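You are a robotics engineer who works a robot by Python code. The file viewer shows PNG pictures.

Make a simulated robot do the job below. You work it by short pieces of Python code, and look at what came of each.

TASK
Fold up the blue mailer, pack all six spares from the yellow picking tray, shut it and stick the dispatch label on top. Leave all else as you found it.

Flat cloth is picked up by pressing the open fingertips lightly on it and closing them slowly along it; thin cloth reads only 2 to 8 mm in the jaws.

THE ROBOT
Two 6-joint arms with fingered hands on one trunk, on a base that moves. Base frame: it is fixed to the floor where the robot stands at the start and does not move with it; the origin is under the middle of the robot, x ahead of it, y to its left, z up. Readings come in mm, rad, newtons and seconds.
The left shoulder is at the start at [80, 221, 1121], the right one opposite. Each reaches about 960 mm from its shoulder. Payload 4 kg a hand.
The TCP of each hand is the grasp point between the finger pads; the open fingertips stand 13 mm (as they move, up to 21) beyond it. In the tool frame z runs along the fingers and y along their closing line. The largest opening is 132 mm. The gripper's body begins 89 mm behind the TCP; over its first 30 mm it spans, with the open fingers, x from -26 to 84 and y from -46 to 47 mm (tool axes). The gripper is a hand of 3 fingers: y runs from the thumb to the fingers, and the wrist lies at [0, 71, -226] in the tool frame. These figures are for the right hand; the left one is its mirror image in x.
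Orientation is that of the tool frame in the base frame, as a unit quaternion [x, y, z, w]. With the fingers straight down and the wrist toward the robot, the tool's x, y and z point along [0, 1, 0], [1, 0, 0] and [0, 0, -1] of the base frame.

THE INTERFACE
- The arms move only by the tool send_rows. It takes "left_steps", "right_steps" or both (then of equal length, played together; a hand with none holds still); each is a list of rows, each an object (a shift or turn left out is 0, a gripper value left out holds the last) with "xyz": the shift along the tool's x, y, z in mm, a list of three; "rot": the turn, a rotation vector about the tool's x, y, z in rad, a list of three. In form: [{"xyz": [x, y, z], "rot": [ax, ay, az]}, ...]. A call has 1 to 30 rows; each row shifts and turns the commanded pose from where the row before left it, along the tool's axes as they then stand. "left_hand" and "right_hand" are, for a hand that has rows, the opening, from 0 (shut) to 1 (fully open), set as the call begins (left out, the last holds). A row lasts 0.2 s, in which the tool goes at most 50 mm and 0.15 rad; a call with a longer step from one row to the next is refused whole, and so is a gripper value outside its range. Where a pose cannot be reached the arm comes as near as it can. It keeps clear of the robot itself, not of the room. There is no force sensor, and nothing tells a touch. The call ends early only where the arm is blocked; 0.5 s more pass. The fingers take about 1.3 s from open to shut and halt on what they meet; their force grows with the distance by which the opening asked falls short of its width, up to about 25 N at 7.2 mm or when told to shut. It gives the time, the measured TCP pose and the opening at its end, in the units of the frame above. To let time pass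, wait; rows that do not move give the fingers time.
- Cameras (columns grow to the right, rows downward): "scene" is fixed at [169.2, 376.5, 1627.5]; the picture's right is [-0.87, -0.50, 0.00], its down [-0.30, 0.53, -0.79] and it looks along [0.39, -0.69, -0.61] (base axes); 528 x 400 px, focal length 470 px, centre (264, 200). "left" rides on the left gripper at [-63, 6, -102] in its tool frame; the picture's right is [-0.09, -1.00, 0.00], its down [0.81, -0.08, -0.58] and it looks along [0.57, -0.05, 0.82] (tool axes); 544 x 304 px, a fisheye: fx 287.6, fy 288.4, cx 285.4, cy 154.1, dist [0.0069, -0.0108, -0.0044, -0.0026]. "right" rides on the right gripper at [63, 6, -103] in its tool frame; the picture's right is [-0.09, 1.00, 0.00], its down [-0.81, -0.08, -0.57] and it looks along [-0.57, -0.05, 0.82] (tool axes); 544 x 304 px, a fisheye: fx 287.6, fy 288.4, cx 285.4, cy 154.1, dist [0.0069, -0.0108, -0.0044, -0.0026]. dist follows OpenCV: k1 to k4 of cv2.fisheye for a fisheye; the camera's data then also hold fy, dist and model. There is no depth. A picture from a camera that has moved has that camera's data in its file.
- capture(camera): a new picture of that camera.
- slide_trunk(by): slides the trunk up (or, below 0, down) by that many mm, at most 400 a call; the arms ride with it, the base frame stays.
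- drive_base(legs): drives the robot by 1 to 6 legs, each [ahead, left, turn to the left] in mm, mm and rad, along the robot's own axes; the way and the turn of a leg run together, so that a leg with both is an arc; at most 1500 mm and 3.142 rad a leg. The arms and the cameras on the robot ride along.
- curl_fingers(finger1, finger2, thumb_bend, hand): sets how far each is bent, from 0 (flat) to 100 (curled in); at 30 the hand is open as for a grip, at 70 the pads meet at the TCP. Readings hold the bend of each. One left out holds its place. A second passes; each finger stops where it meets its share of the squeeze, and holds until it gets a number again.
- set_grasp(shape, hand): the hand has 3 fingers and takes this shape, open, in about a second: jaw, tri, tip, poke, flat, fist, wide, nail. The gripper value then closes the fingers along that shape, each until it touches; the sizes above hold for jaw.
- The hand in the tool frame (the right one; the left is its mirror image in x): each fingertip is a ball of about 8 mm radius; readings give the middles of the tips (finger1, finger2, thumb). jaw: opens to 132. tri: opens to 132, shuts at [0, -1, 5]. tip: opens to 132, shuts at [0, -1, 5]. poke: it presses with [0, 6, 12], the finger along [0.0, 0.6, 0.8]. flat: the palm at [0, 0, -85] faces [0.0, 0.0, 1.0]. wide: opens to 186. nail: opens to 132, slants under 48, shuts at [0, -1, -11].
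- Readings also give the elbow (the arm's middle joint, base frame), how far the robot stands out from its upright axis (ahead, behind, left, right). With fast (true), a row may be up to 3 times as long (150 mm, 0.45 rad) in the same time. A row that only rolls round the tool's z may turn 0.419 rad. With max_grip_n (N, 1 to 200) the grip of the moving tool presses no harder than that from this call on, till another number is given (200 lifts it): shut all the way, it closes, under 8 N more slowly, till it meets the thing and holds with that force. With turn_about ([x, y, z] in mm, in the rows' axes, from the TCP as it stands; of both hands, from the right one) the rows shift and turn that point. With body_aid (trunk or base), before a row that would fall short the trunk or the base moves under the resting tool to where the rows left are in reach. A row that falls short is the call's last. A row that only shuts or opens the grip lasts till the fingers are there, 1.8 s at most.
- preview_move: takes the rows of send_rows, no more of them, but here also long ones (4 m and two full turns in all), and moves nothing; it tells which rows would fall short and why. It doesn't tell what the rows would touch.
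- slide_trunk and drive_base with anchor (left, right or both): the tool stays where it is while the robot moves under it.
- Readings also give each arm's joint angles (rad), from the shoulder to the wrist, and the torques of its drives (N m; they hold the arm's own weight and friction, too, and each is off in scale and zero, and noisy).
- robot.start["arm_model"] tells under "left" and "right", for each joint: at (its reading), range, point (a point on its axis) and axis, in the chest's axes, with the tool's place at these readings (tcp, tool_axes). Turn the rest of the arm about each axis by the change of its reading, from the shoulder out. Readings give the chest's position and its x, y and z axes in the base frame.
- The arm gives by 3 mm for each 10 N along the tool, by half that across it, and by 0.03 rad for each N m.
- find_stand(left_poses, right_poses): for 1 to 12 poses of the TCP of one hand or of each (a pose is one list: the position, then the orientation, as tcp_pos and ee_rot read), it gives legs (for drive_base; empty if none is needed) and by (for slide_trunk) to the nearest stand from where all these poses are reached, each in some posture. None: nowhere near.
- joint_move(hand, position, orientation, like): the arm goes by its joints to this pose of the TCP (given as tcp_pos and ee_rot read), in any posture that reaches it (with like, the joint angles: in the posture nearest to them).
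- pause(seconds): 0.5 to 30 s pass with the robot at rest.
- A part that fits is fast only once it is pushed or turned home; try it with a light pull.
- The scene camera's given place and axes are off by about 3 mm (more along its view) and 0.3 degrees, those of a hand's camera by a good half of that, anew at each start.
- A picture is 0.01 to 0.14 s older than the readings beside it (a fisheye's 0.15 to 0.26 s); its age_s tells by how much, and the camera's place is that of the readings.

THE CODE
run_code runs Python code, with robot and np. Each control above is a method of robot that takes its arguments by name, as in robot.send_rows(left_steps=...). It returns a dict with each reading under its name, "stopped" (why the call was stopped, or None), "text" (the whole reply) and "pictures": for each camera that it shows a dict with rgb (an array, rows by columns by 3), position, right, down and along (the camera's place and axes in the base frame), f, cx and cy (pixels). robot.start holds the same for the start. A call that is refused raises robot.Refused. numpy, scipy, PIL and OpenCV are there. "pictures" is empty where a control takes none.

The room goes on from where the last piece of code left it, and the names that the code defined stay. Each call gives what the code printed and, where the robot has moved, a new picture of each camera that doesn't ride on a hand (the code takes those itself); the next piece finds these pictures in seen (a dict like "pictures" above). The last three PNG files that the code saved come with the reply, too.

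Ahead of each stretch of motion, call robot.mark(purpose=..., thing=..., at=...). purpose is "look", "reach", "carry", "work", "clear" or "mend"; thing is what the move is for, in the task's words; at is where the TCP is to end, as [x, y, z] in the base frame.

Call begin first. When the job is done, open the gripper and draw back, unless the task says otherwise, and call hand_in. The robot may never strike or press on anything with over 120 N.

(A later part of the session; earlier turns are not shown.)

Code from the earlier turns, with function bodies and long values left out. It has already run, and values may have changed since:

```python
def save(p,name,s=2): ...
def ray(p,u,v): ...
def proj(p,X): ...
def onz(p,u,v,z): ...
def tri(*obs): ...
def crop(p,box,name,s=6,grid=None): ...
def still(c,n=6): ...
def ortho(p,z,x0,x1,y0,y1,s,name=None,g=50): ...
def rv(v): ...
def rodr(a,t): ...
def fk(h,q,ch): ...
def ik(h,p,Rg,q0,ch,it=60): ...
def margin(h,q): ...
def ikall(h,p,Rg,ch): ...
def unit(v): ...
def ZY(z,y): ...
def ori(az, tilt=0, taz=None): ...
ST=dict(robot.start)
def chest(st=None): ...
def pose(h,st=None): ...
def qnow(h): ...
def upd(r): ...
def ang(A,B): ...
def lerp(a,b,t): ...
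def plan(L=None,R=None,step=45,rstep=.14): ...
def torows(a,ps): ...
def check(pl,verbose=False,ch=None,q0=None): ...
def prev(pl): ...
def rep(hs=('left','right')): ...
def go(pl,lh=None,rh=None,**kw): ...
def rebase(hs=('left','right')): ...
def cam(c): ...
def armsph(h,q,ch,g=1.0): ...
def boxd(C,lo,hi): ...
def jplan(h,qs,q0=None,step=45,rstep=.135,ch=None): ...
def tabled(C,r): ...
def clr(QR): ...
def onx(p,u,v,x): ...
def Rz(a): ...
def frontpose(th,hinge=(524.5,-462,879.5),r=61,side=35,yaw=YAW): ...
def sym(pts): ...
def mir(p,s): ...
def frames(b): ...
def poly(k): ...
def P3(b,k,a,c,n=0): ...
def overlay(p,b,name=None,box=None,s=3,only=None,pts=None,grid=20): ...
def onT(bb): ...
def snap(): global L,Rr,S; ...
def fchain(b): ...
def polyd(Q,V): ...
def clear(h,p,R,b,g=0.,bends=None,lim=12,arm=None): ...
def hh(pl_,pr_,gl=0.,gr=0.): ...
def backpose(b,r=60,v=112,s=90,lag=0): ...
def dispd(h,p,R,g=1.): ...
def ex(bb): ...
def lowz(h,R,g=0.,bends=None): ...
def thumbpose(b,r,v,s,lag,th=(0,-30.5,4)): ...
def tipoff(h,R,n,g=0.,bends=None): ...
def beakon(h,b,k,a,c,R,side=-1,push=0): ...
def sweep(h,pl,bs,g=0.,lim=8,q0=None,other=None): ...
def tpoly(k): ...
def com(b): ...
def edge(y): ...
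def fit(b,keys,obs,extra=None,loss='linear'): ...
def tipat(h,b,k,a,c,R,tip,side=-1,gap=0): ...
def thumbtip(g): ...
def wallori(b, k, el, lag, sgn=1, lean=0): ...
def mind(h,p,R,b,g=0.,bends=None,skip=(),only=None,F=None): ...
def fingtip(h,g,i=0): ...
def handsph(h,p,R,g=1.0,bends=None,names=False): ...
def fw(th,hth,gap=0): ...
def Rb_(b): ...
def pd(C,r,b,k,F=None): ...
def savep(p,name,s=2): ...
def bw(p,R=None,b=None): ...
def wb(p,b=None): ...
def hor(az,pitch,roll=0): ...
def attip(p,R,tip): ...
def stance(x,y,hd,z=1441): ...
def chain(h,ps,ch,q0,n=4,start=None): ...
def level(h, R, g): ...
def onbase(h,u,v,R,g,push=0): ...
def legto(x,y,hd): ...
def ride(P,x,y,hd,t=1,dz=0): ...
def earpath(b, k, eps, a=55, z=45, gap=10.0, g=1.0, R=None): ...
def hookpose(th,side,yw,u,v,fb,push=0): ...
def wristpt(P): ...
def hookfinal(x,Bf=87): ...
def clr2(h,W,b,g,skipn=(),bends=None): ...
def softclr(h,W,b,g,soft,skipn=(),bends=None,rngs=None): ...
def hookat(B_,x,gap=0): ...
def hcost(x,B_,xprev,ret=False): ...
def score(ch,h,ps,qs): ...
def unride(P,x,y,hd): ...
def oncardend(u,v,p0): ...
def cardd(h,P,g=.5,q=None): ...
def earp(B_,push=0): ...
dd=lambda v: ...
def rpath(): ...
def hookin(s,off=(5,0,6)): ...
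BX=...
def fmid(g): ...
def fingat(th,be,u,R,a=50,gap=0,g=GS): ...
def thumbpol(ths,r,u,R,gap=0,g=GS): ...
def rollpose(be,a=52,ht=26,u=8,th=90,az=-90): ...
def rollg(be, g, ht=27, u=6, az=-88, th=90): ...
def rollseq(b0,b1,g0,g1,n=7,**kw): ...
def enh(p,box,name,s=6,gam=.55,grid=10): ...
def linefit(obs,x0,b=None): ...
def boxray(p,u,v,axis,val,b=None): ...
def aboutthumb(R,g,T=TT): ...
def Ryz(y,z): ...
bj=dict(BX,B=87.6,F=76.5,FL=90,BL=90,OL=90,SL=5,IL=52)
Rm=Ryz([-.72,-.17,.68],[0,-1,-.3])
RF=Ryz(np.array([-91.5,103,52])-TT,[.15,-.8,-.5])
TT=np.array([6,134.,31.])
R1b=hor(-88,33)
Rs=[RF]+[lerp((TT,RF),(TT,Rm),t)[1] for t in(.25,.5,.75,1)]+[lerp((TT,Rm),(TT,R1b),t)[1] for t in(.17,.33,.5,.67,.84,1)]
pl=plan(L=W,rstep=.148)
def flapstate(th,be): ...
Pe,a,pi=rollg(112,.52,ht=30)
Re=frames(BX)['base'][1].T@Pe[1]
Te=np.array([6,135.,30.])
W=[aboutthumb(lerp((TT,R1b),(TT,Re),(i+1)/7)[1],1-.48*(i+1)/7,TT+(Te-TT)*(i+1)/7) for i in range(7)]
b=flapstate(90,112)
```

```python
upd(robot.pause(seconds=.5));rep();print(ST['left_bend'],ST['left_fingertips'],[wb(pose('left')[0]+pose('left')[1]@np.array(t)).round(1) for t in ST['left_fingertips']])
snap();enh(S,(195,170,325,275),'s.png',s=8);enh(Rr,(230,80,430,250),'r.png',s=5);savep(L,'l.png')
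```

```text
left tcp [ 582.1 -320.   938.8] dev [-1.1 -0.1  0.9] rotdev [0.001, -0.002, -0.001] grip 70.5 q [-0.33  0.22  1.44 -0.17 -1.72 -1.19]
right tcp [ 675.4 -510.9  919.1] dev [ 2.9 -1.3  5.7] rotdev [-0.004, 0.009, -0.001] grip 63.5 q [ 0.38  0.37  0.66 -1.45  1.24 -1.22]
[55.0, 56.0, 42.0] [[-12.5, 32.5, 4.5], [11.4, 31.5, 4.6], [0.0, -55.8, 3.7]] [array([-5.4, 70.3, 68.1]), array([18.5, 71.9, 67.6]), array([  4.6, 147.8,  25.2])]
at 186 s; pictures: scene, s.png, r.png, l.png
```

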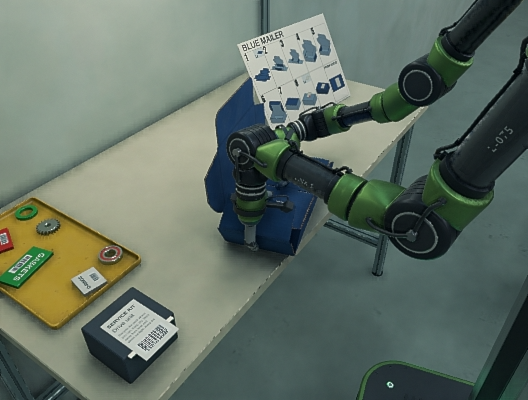

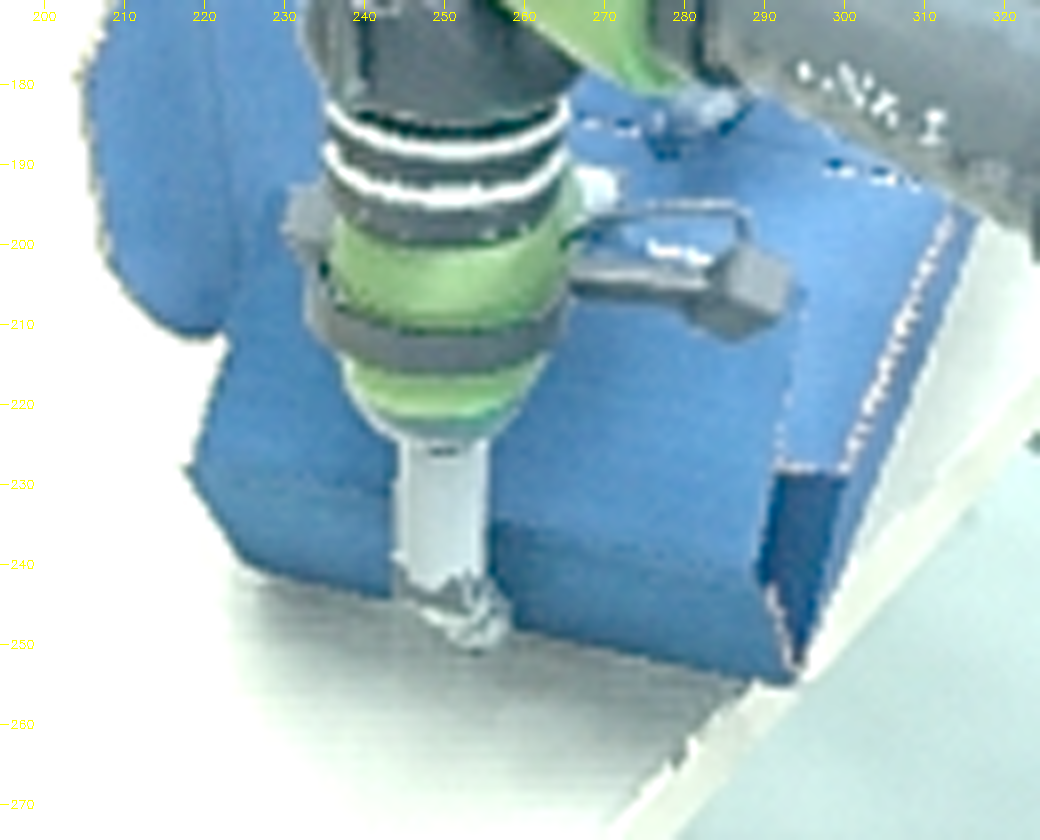

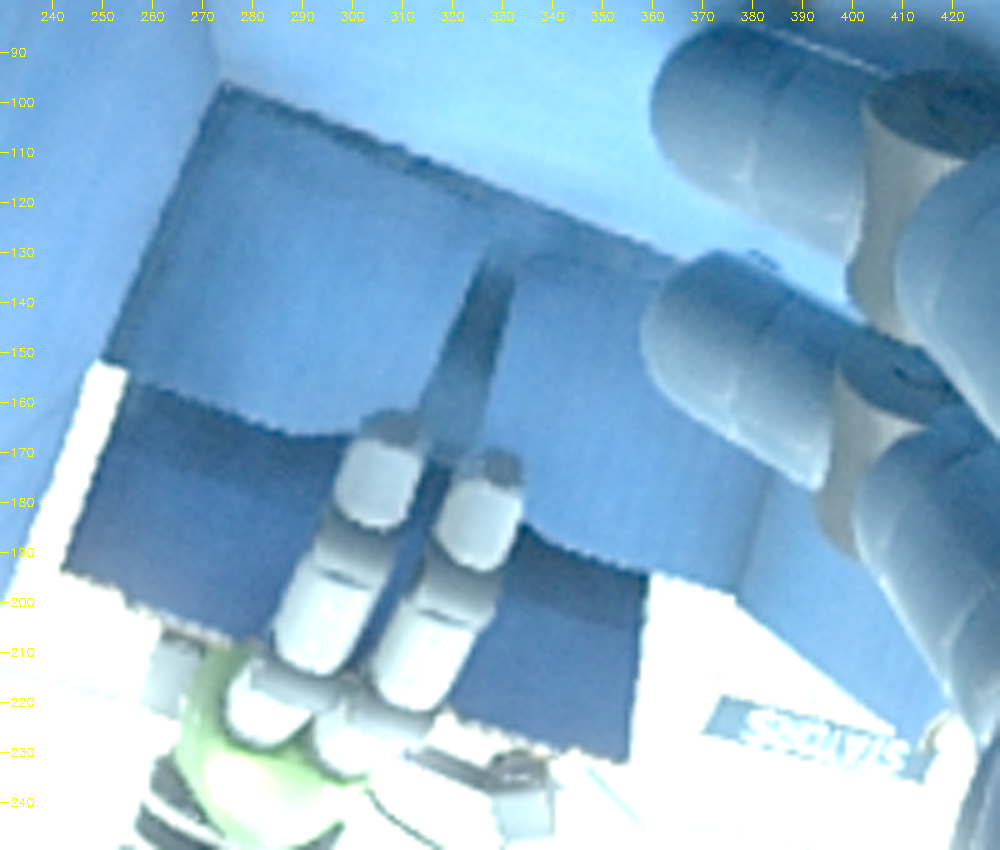

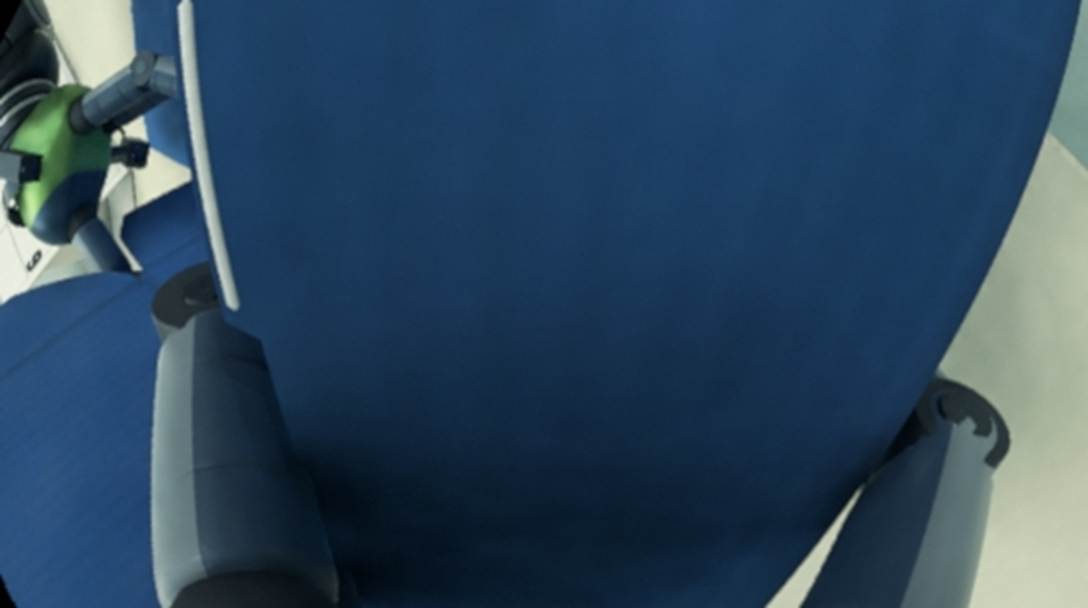

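```python
robot.mark(purpose='mend',thing='left side wall of the blue mailer',at=aboutthumb(hor(-86,6),.8,(6,181,57))[0].round().tolist())
seq=[(150,29,59,.57),(156,36,56,.62),(163,44,51,.66),(170,52,44,.71),(175,56,36,.75),(178,57,28,.8),(180,57,20,.8),(181,57,13,.8),(181,57,6,.8)]
W=[aboutthumb(hor(-88+i*.25,p),g,(6,v,z)) for i,(v,z,p,g) in enumerate(seq)]
br=dict(BX,OL=60,SL=3,IL=62,FL=80,BL=85)
for P,s in zip(W,seq):print(clear('left',*P,br,s[3],lim=6),round(dispd('left',*P,s[3])))
pl=plan(L=W,rstep=.148);check(pl);go(pl,lh=.8);rep(['right']);print(ST['left_bend'])
snap();overlay(S,br,'s.png',box=(150,100,370,330),s=4);overlay(Rr,br,'r.png',box=(220,60,440,260),s=4);overlay(L,br,'l.png',s=2)
```

```text
['OL:thtip -4o', 'SL:thm 4o', 'IL:f2p -6i'] 183
['OL:thtip -2o', 'IL:f2p -2o'] 177
['OL:thtip -0o', 'IL:f2p 6o'] 166
['OL:thtip 2o'] 152
['OL:thtip 4o'] 134
[] 116
[] 96
[] 78
[] 60
left rows 9 margin 0.29 err 0.0 jump 0.14 |q6|min 1.57 elbow zmin 1169 q [ 0.22  0.15  1.3   0.76 -1.57 -1.74]
left tcp [ 565.8 -243.7 1001.4] dev [-0.7 -0.6  0.9] rotdev [-0.005, 0.001, 0.002] grip 104.9 q [ 0.23  0.14  1.31  0.77 -1.58 -1.73]
right tcp [ 675.6 -510.6  919. ] dev [ 3.1 -1.   5.6] rotdev [-0.007, 0.01, 0.0] grip 62.9 q [ 0.38  0.37  0.66 -1.45  1.24 -1.22]
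[38.0, 38.0, 38.0]
at 188 s; pictures: scene, s.png, r.png, l.png
```

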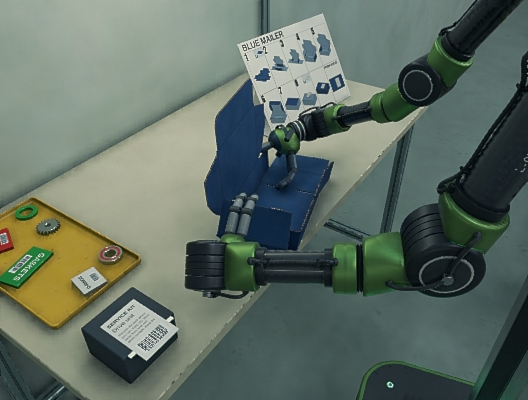

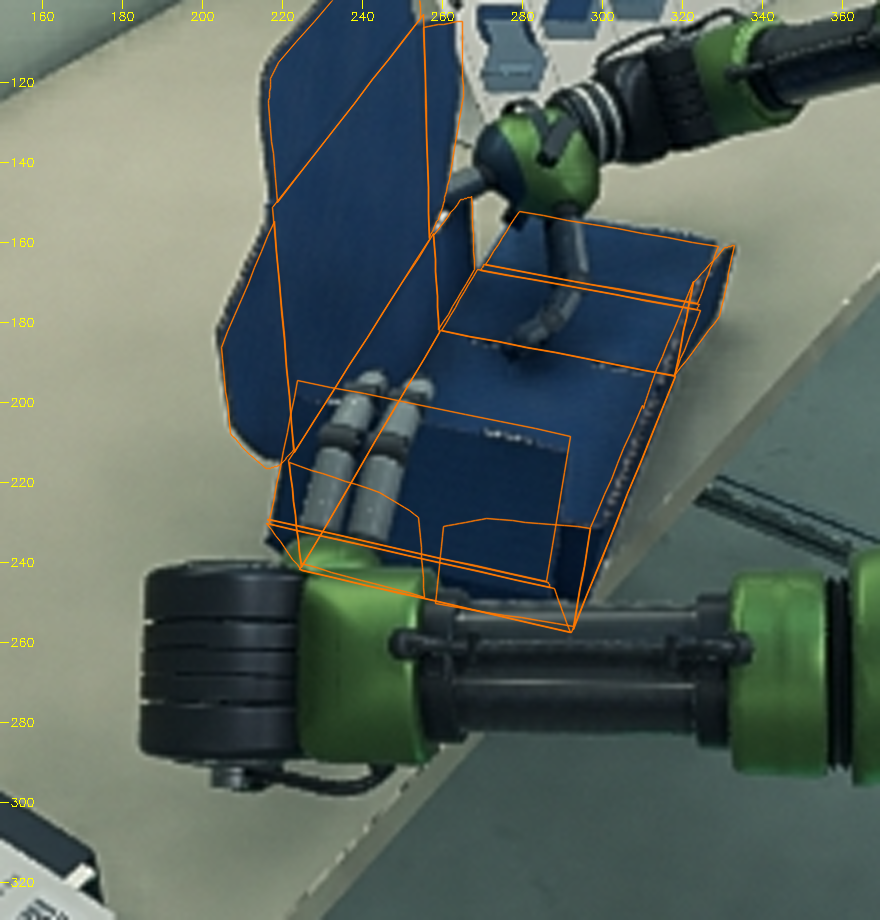

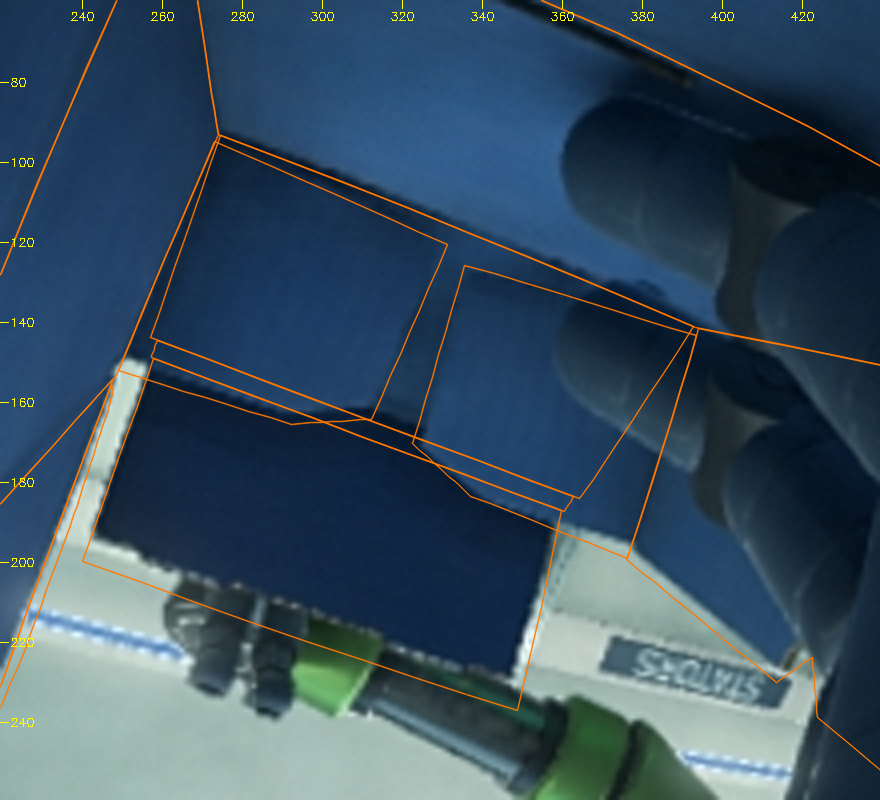

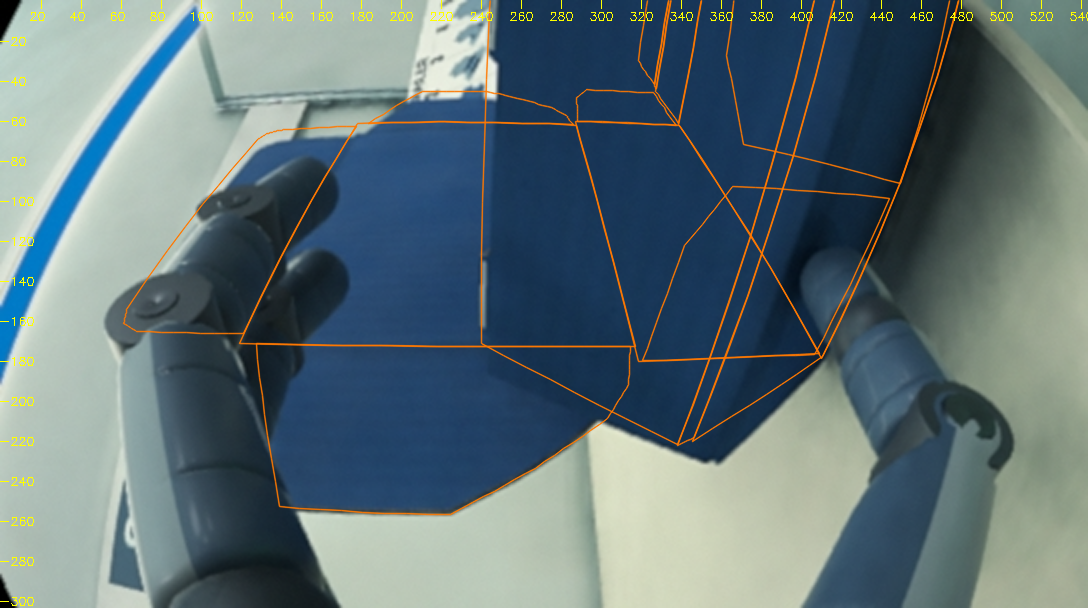

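```python
br=fit(dict(br,OL=54),['OL','IL','F'],[(Rr,'IL',74,-76,242.5,193),(Rr,'IL',74,76,349,229),(S,'IL',74,76,291,211.5),(L,'IL',74,-76,242,185),(L,'OL',80,-81.5,359,230),(Rr,'FL',0,78,376,195),(S,'FL',0,78,299.5,232)])
W=[aboutthumb(hor(-86+2*(i+1)/7,6-3*(i+1)/7),.8-.25*(i+1)/7,(6,182-10*(i+1)/7,57-24*(i+1)/7)) for i in range(7)]
for i,P in enumerate(W):print(clear('left',*P,br,.8-.25*(i+1)/7,lim=14),round(dispd('left',*P,.6)))
def rollD(th,be,g,ht):
    return rollg(be,g,ht=ht,th=th,az=-87)
o=[rollD(th,be,.55,ht) for th,be,ht in[(56,63,42),(65,65,38),(74,68,34),(83,73,30),(90,80,28),(91,90,28),(91,100,28)]]
print([(round(x[1]),round(x[2])) for x in o])
```

```text
{'OL': 54.0, 'IL': 63.2, 'F': 83.3} res [0.5 1.3 2.9 2.2 3.  2.8 1.4]
['OL:thtip 3o', 'SL:thtip 4o', 'IL:thtip 8i'] 54
['OL:thtip 3o', 'SL:thtip 6o', 'IL:thtip 12i'] 49
['OL:thtip 4o', 'SL:thtip 9o'] 44
['OL:thtip 5o', 'SL:thtip 12o'] 39
['OL:thtip 6o'] 35
['OL:thtip 7o', 'IL:f1tip 10o'] 32
['OL:thtip 8o', 'IL:f1tip 5o'] 29
[(46, -1), (43, 6), (40, 14), (38, 23), (38, 32), (46, 40), (54, 49)]
at 188 s; pictures: none, as the robot has not moved
```

```python
go({'left':W},lh=.55);print(ST['left_bend'])
if max(ST['left_bend'])-min(ST['left_bend'])<4:
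    robot.mark(purpose='work',thing='left side wall of the blue mailer',at=rollpose(180)[0][0].round().tolist())
    pl=plan(L=[x[0] for x in o],step=20);check(pl);go(pl);rep(['right']);print(ST['left_bend'],ST['left_joint torques'])
    print([wb(pose('left')[0]+pose('left')[1]@np.array(t)).round(1) for t in ST['left_fingertips']])
snap();b=flapstate(90,100);overlay(Rr,b,'r.png',box=(220,60,440,260),s=4);overlay(L,b,'l.png',s=2);enh(S,(195,170,325,275),'s.png',s=7)
```

```text
left tcp [ 566.9 -249.   960.1] dev [-0.2 -1.   0.3] rotdev [-0.001, 0.001, -0.006] grip 72.8 q [ 0.22  0.17  1.13  0.83 -1.45 -1.83]
[48.0, 48.0, 47.0]
left rows 11 margin 0.37 err 0.1 jump 0.18 |q6|min 1.43 elbow zmin 1170 q [-0.23  0.18  1.46  0.01 -1.64 -1.25]
left tcp [ 582.  -315.9  945.2] dev [-0.6 -0.6  2. ] rotdev [-0.004, -0.005, 0.002] grip 73.9 q [-0.23  0.17  1.48  0.02 -1.64 -1.25]
right tcp [ 675.6 -510.5  918.9] dev [ 3.1 -0.9  5.5] rotdev [-0.004, 0.009, 0.0] grip 63.5 q [ 0.38  0.37  0.66 -1.45  1.24 -1.22]
[48.0, 48.0, 48.0] [-0.17, 11.73, 0.72, 6.6, 0.03, 0.02, 0.01]
[array([-3.9, 68.4, 86.6]), array([20.9, 68.3, 87.3]), array([  5.4, 137.4,  29.2])]
at 193 s; pictures: scene, r.png, l.png, s.png
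```

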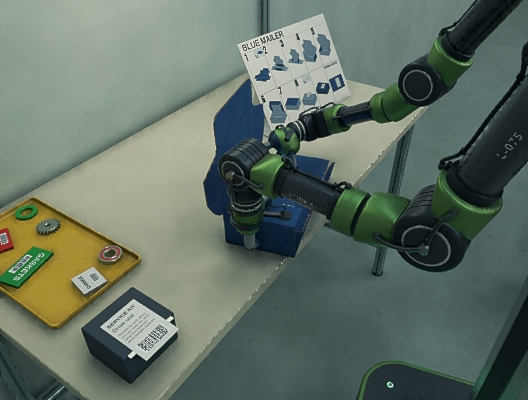

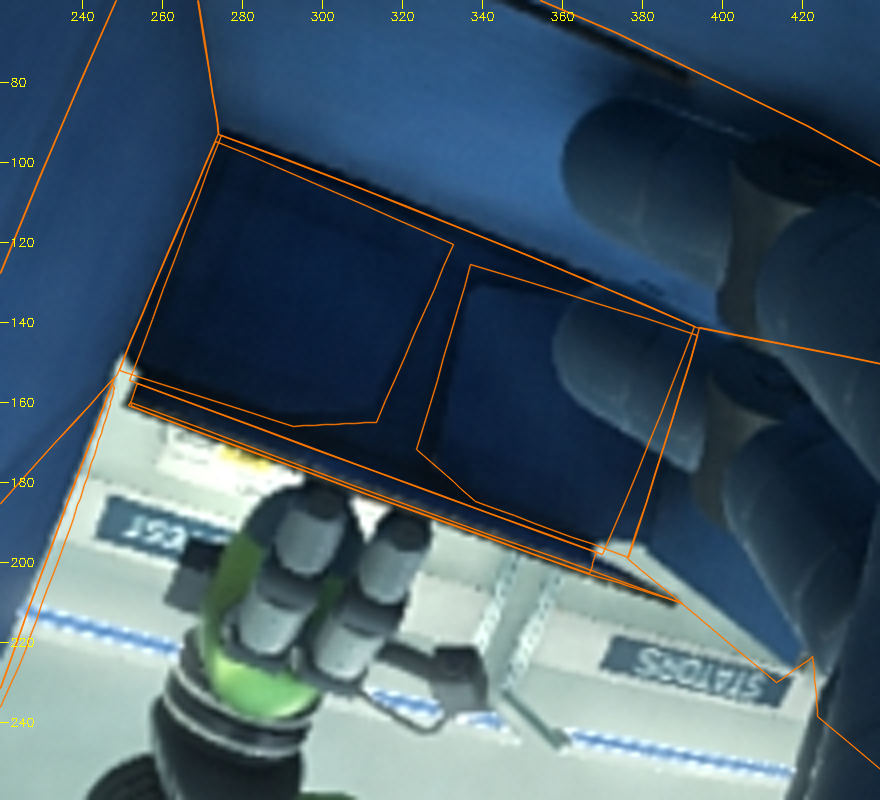

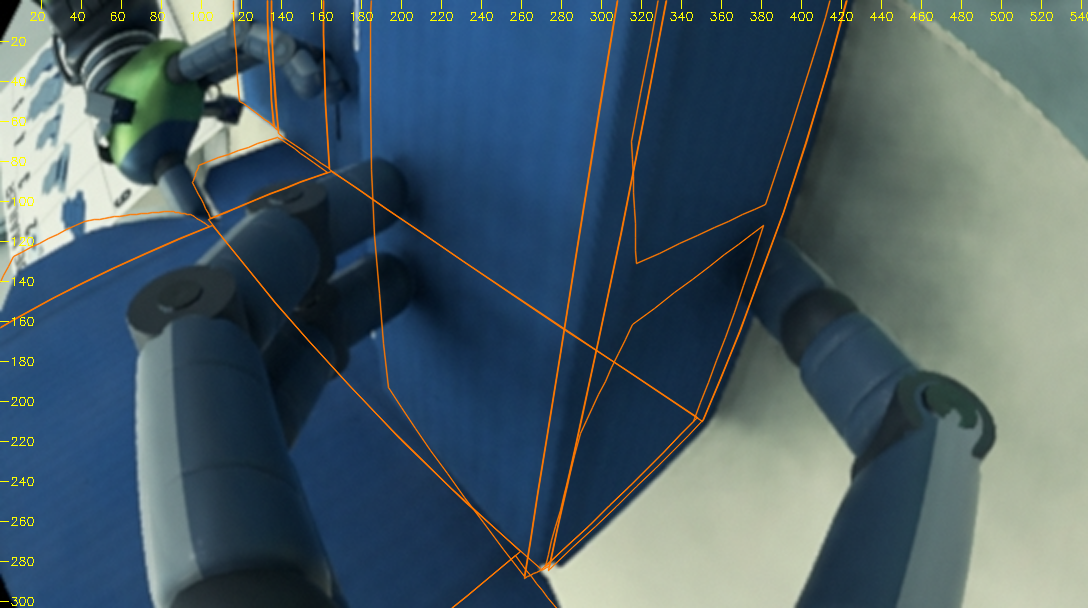

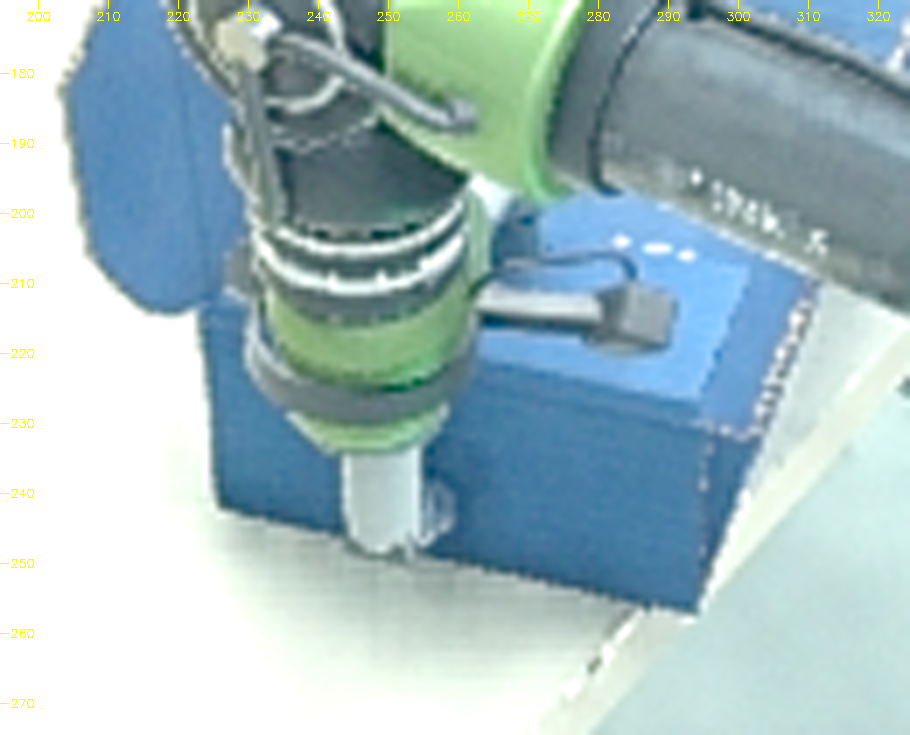

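```python
def flapstate(th,be):
    sl=float(np.interp(be,[0,65,100,180],[0,3,30,90]));return dict(BX,B=87.6,OL=th,SL=sl,IL=be-sl,FL=90,BL=90)
W=rollseq(100,124,.55,.40,ht=28,th=91,az=-87);pl={'left':W};check(pl)
go(pl,lh=.40);rep(['right']);print(ST['left_bend'],ST['left_joint torques'])
print([wb(pose('left')[0]+pose('left')[1]@np.array(t)).round(1) for t in ST['left_fingertips']])
snap();b=flapstate(90,124);overlay(Rr,b,'r.png',box=(220,60,440,260),s=4);overlay(L,b,'l.png',s=2);enh(S,(195,170,325,275),'s.png',s=7)
```

```text
[(52, 51), (51, 52), (50, 53), (48, 54), (48, 55), (46, 56), (46, 57)]
left rows 7 margin 0.33 err 0.1 jump 0.03 |q6|min 1.65 elbow zmin 1175 q [-0.28  0.21  1.43 -0.11 -1.68 -1.22]
left tcp [ 580.9 -312.1  934.1] dev [-0.7 -0.8  0.2] rotdev [-0.003, -0.0, 0.002] grip 51.9 q [-0.28  0.2   1.45 -0.11 -1.68 -1.21]
right tcp [ 675.6 -510.6  919. ] dev [ 3.1 -1.   5.6] rotdev [-0.004, 0.009, 0.0] grip 63.2 q [ 0.38  0.37  0.66 -1.45  1.24 -1.22]
[54.0, 54.0, 54.0] [0.18, 10.3, 0.65, 6.5, 0.13, -0.22, -0.18]
[array([-3.4, 76.4, 65.4]), array([20.6, 77.7, 65.1]), array([  5.8, 135.7,  29.1])]
at 196 s; pictures: scene, r.png, l.png, s.png
```

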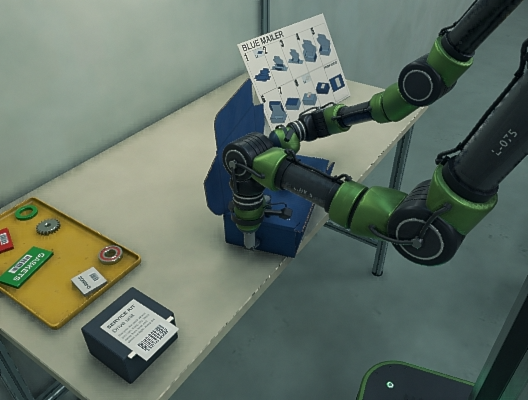

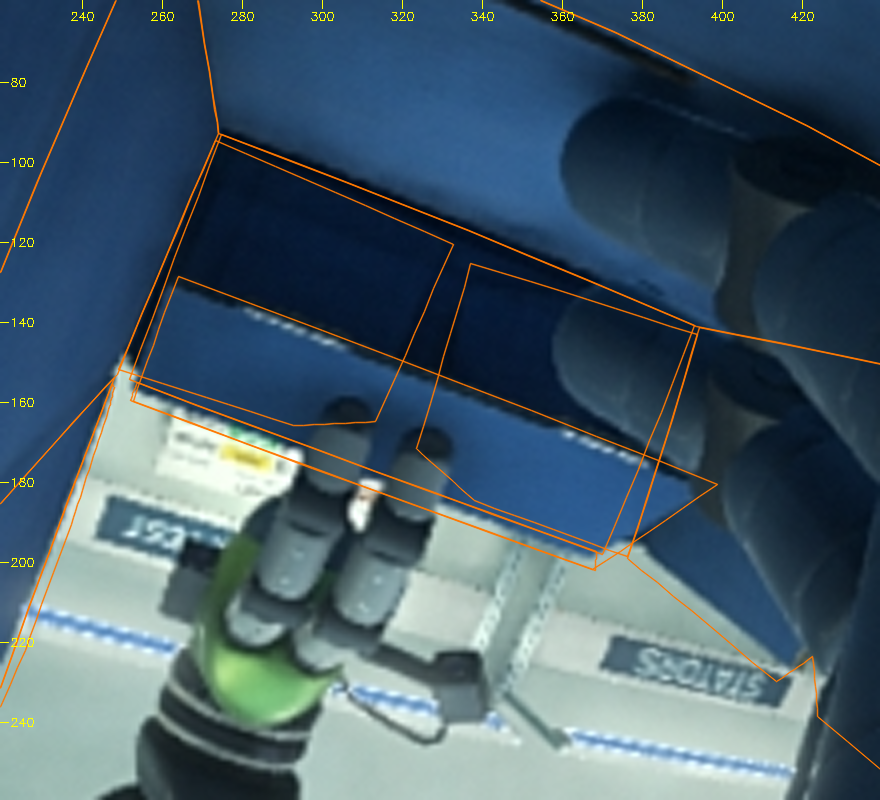

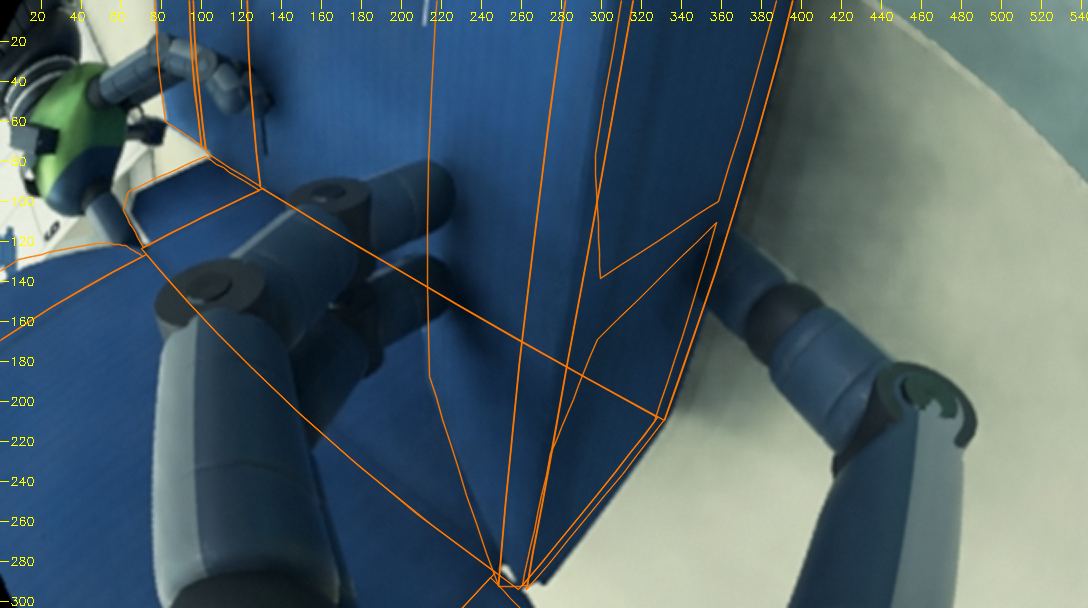

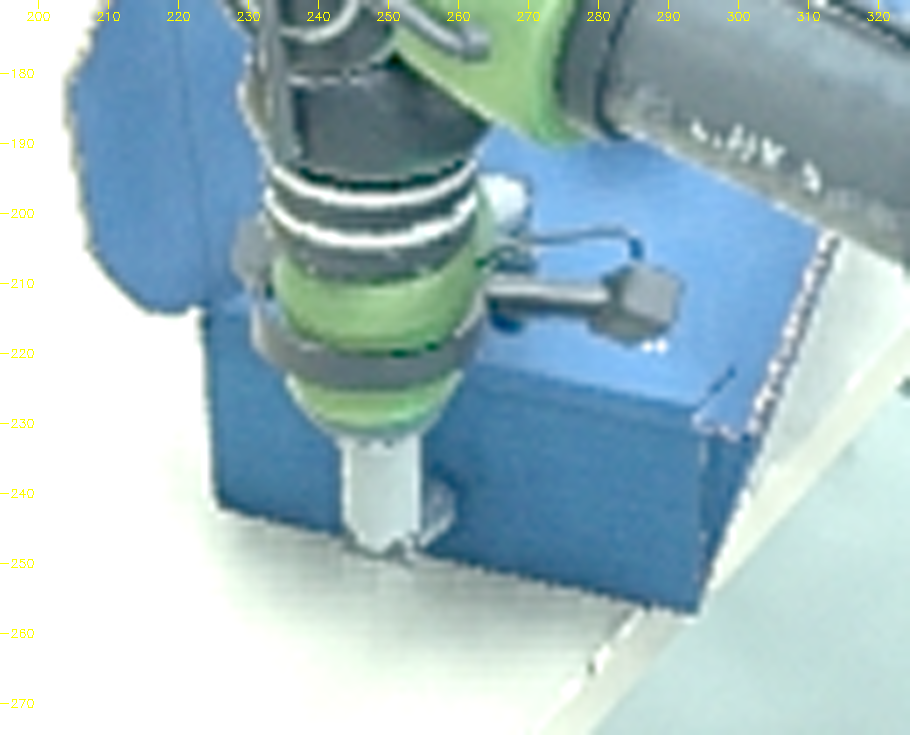

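```python
W=rollseq(124,160,.40,.17,ht=28,th=90.5,az=-88);pl={'left':W};check(pl)
r=go(pl,lh=.17);rep(['right']);print(ST['left_bend'],ST['left_joint torques']);print(r['text'][:300])
print([wb(pose('left')[0]+pose('left')[1]@np.array(t)).round(1) for t in ST['left_fingertips']])
snap();b=flapstate(90,160);overlay(Rr,b,'r.png',box=(220,60,440,260),s=4);overlay(L,b,'l.png',s=2);enh(S,(195,170,325,275),'s.png',s=7)
```

```text
[(43, 56), (40, 56), (32, 50), (36, 55), (40, 60), (42, 66), (45, 70)]
left rows 7 margin 0.25 err 0.1 jump 0.10 |q6|min 1.61 elbow zmin 1174 q [-0.37  0.26  1.35 -0.33 -1.75 -1.17]
left tcp [ 579.7 -303.6  933.8] dev [ 0.8 -1.6 11.7] rotdev [-0.029, -0.013, -0.005] grip 48.0 q [-0.36  0.25  1.39 -0.3  -1.77 -1.19]
right tcp [ 672.8 -510.2  919.9] dev [ 0.3 -0.6  6.5] rotdev [-0.003, 0.004, -0.003] grip 63.3 q [ 0.38  0.38  0.64 -1.44  1.23 -1.23]
[54.0, 54.0, 57.0] [2.08, 2.85, 0.91, -0.39, -2.36, -0.16, 0.35]
time: 198.3
left_tcp_pos: [579.7, -303.6, 933.8]
left_ee_rot: [0.976, 0.112, 0.024, 0.184]
left_grip_width: 48.0
left_shape: jaw
left_bend: [54.0, 54.0, 57.0]
left_fingertips: [[-11.4, 33.3, 4.2], [12.1, 35.5, 5.1], [-0.4, -27.0, 3.1]]
left_joint angles: [-0.36, 0.25, 0.0, 1.393, -0.302, -1.766, -1.
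[array([-3.4, 84.9, 59.2]), array([20.1, 83.2, 59.3]), array([  6. , 141.7,  38.3])]
at 201 s; pictures: scene, r.png, l.png, s.png
```

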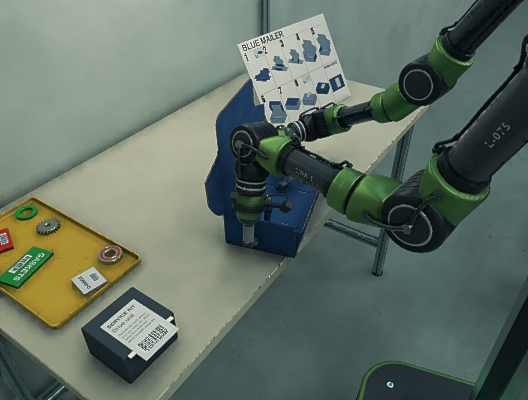

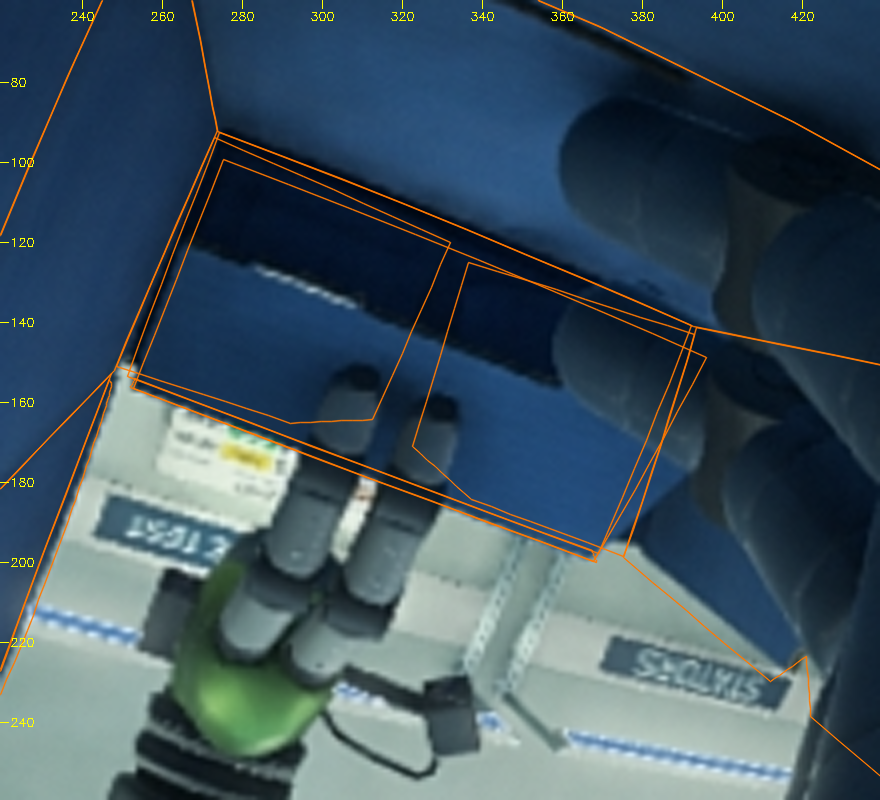

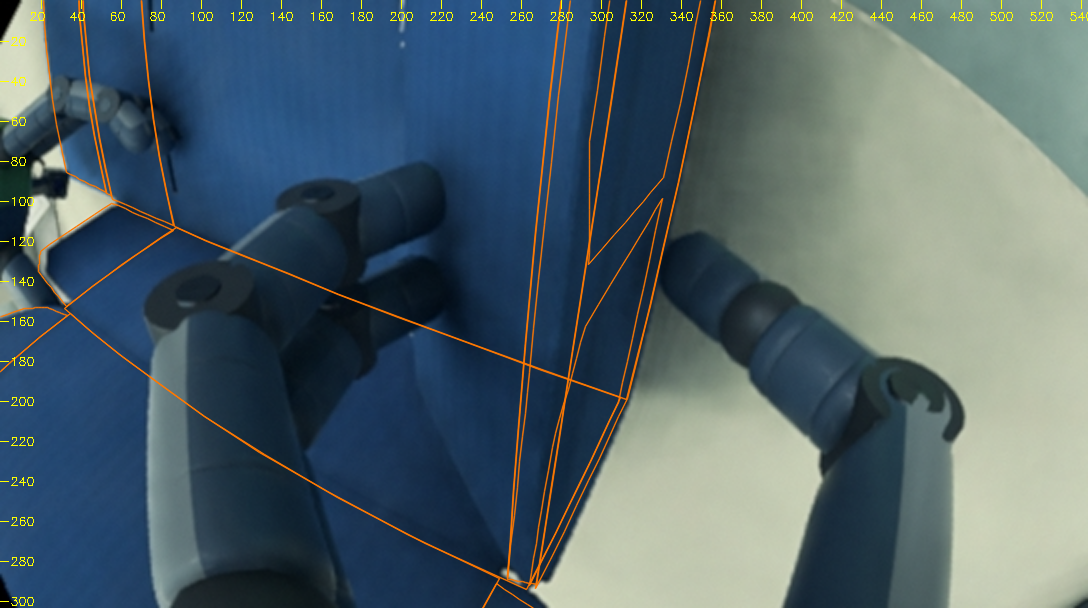

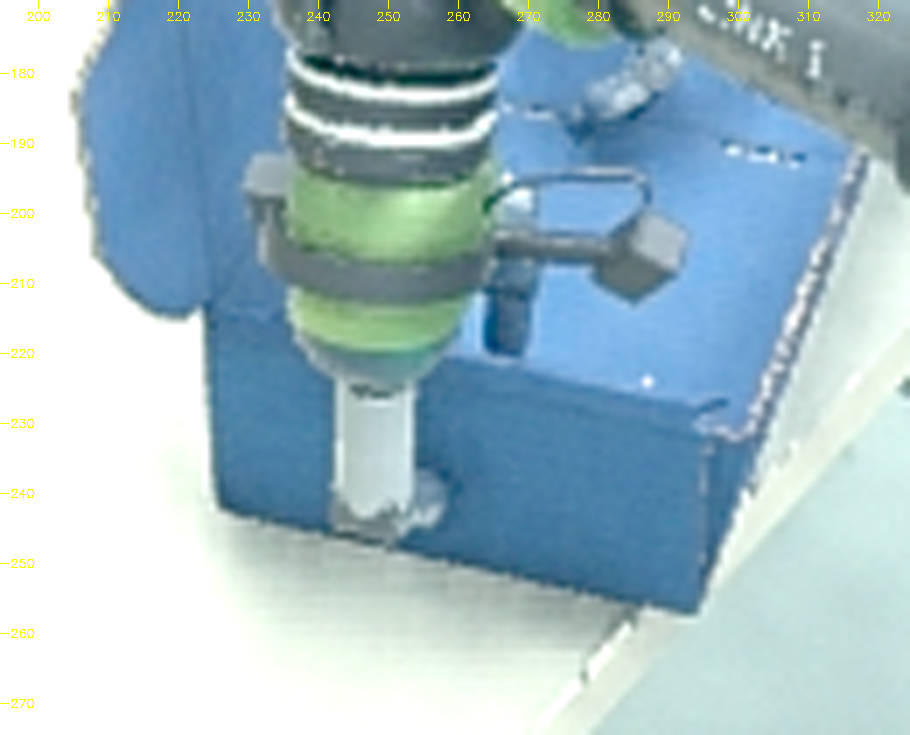

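```python
TT=np.array([6,134.5,29.])
robot.mark(purpose='mend',thing='front wall of the blue mailer',at=aboutthumb(RF,.55,TT)[0].round().tolist())
W=[aboutthumb(hor(-88,p),g,TT+[0,dv,dz]) for p,g,dv,dz in[(66,.39,2,3),(60,.42,1,2),(54,.45,0,0),(47,.48,0,0),(40,.51,0,0),(33,.54,0,0),(26,.55,0,0)]]
go({'left':W},lh=.55);print(ST['left_bend'])
upd(robot.curl_fingers(finger1=10,finger2=10,hand='left'));print(ST['left_bend'],ST['left_fingertips'])
print([wb(pose('left')[0]+pose('left')[1]@np.array(t)).round(1) for t in ST['left_fingertips']])
snap();bj=dict(BX,OL=90,SL=10,IL=68,F=81,FL=90,BL=90);overlay(Rr,bj,'r.png',box=(220,60,440,260),s=4);overlay(L,bj,'l.png',s=2)
R1=hor(-88,26)
Rs=[lerp((TT,R1),(TT,Rm),t)[1] for t in(.17,.33,.5,.67,.84,1)]+[lerp((TT,Rm),(TT,RF),t)[1] for t in(.25,.5,.75,1)]
q=qnow('left')
for R in Rs:
    P=aboutthumb(R,.55,TT);q,e=ik('left',*P,q,chest());print(q,round(e),clear('left',*P,bj,bends=[10,10,48],lim=14,arm=q))
for fb in(25,30,33,36,39):
    c=fchain(fb)[2];print(fb,[wb(P[0]+P[1]@np.array([x,c[0],c[1]])).round(1) for x in(-12,12)],clear('left',*P,dict(bj,F=90),bends=[fb,fb,48],lim=8))
```

```text
left tcp [ 578.  -300.1  953.8] dev [-0.8  1.6  0.4] rotdev [-0.002, 0.001, -0.001] grip 65.6 q [-0.02  0.14  1.39  0.42 -1.5  -1.51]
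[50.0, 50.0, 50.0]
[21.0, 18.0, 48.0] [[-12.4, 83.7, -0.7], [11.8, 87.2, -2.3], [-0.1, -45.0, 4.2]]
[array([ -4.8,  84.5, 146.6]), array([ 19.4,  85.2, 150.3]), array([  5.4, 136.9,  28.7])]
[-0.01  0.11  1.4   0.45 -1.39 -1.63] 0 ['FL:thtip 7o', 'BL:thtip 1o', 'OL:thtip -2o']
[ 0.01  0.07  1.42  0.5  -1.3  -1.76] 0 ['FL:thtip 7o', 'BL:thtip 1o', 'OL:thtip -2o']
[ 0.02  0.04  1.43  0.57 -1.21 -1.91] 0 ['FL:thtip 7o', 'BL:thtip 1o', 'OL:thtip -2o']
[ 0.05  0.01  1.42  0.65 -1.13 -2.08] 0 ['FL:thtip 7o', 'BL:thtip 1o', 'OL:thtip -2o']
[ 0.07 -0.    1.4   0.76 -1.06 -2.28] 0 ['FL:thtip 7o', 'BL:thtip 1o', 'OL:thtip -2o']
[ 0.09 -0.01  1.36  0.88 -1.01 -2.48] 0 ['FL:thtip 7o', 'BL:thtip 1o', 'OL:thtip -2o']
[ 0.06 -0.06  1.43  0.85 -0.91 -2.53] 0 ['FL:thtip 7o', 'BL:thtip 1o', 'OL:thtip -2o']
[ 0.03 -0.11  1.49  0.82 -0.8  -2.59] 0 ['F:f1m 6o', 'FL:f1m 6o', 'BL:thtip 1o', 'OL:thtip -2o', 'SL:f2m 11o', 'IL:f2m 12o']
[-0.01 -0.15  1.54  0.79 -0.68 -2.66] 0 ['F:f2m 6o', 'FL:f1m 6o', 'BL:thtip 1o', 'OL:thtip -2o', 'SL:f2m 6o', 'IL:f2m 7o']
[-0.06 -0.19  1.56  0.78 -0.54 -2.74] 0 ['F:f2m -2o', 'FL:f2m -2o', 'BL:thtip 1o', 'OL:thtip -2o', 'SL:f2m 8o', 'IL:f2m 9o']
25 [array([-112. ,  103.2,   45. ]), array([-104. ,   92.3,   64.8])] ['F:f2m 3o', 'FL:f2m 3o', 'BL:thtip 1o', 'OL:thtip -2o', 'SL:f2m 5o', 'IL:f2m 7i']
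30 [array([-107.2,  102.3,   42.6]), array([-99.2,  91.4,  62.4])] ['F:f2m 2o', 'FL:f2m 2o', 'BL:thtip 1o', 'OL:thtip -2o', 'SL:f2m 4o', 'IL:f2m 6i']
33 [array([-102.5,  103.9,   41.6]), array([-94.5,  93.1,  61.4])] ['F:f2m 1o', 'FL:f2m 1o', 'BL:thtip 1o', 'OL:thtip -2o', 'SL:f2m 3o', 'IL:f2m 6i']
36 [array([-97.8, 105.6,  40.6]), array([-89.8,  94.7,  60.4])] ['F:f2tip -2o', 'FL:f2m -0o', 'BL:thtip 1o', 'OL:thtip -2o', 'SL:f2m 2o', 'IL:f2m 5i']
39 [array([-93.1, 107.2,  39.6]), array([-85.1,  96.3,  59.4])] ['F:f2tip -6o', 'FL:f2m -1i', 'BL:thtip 1o', 'OL:thtip -2o', 'SL:f2m 1o', 'IL:f2m 4i']
at 205 s; pictures: scene, r.png, l.png
```

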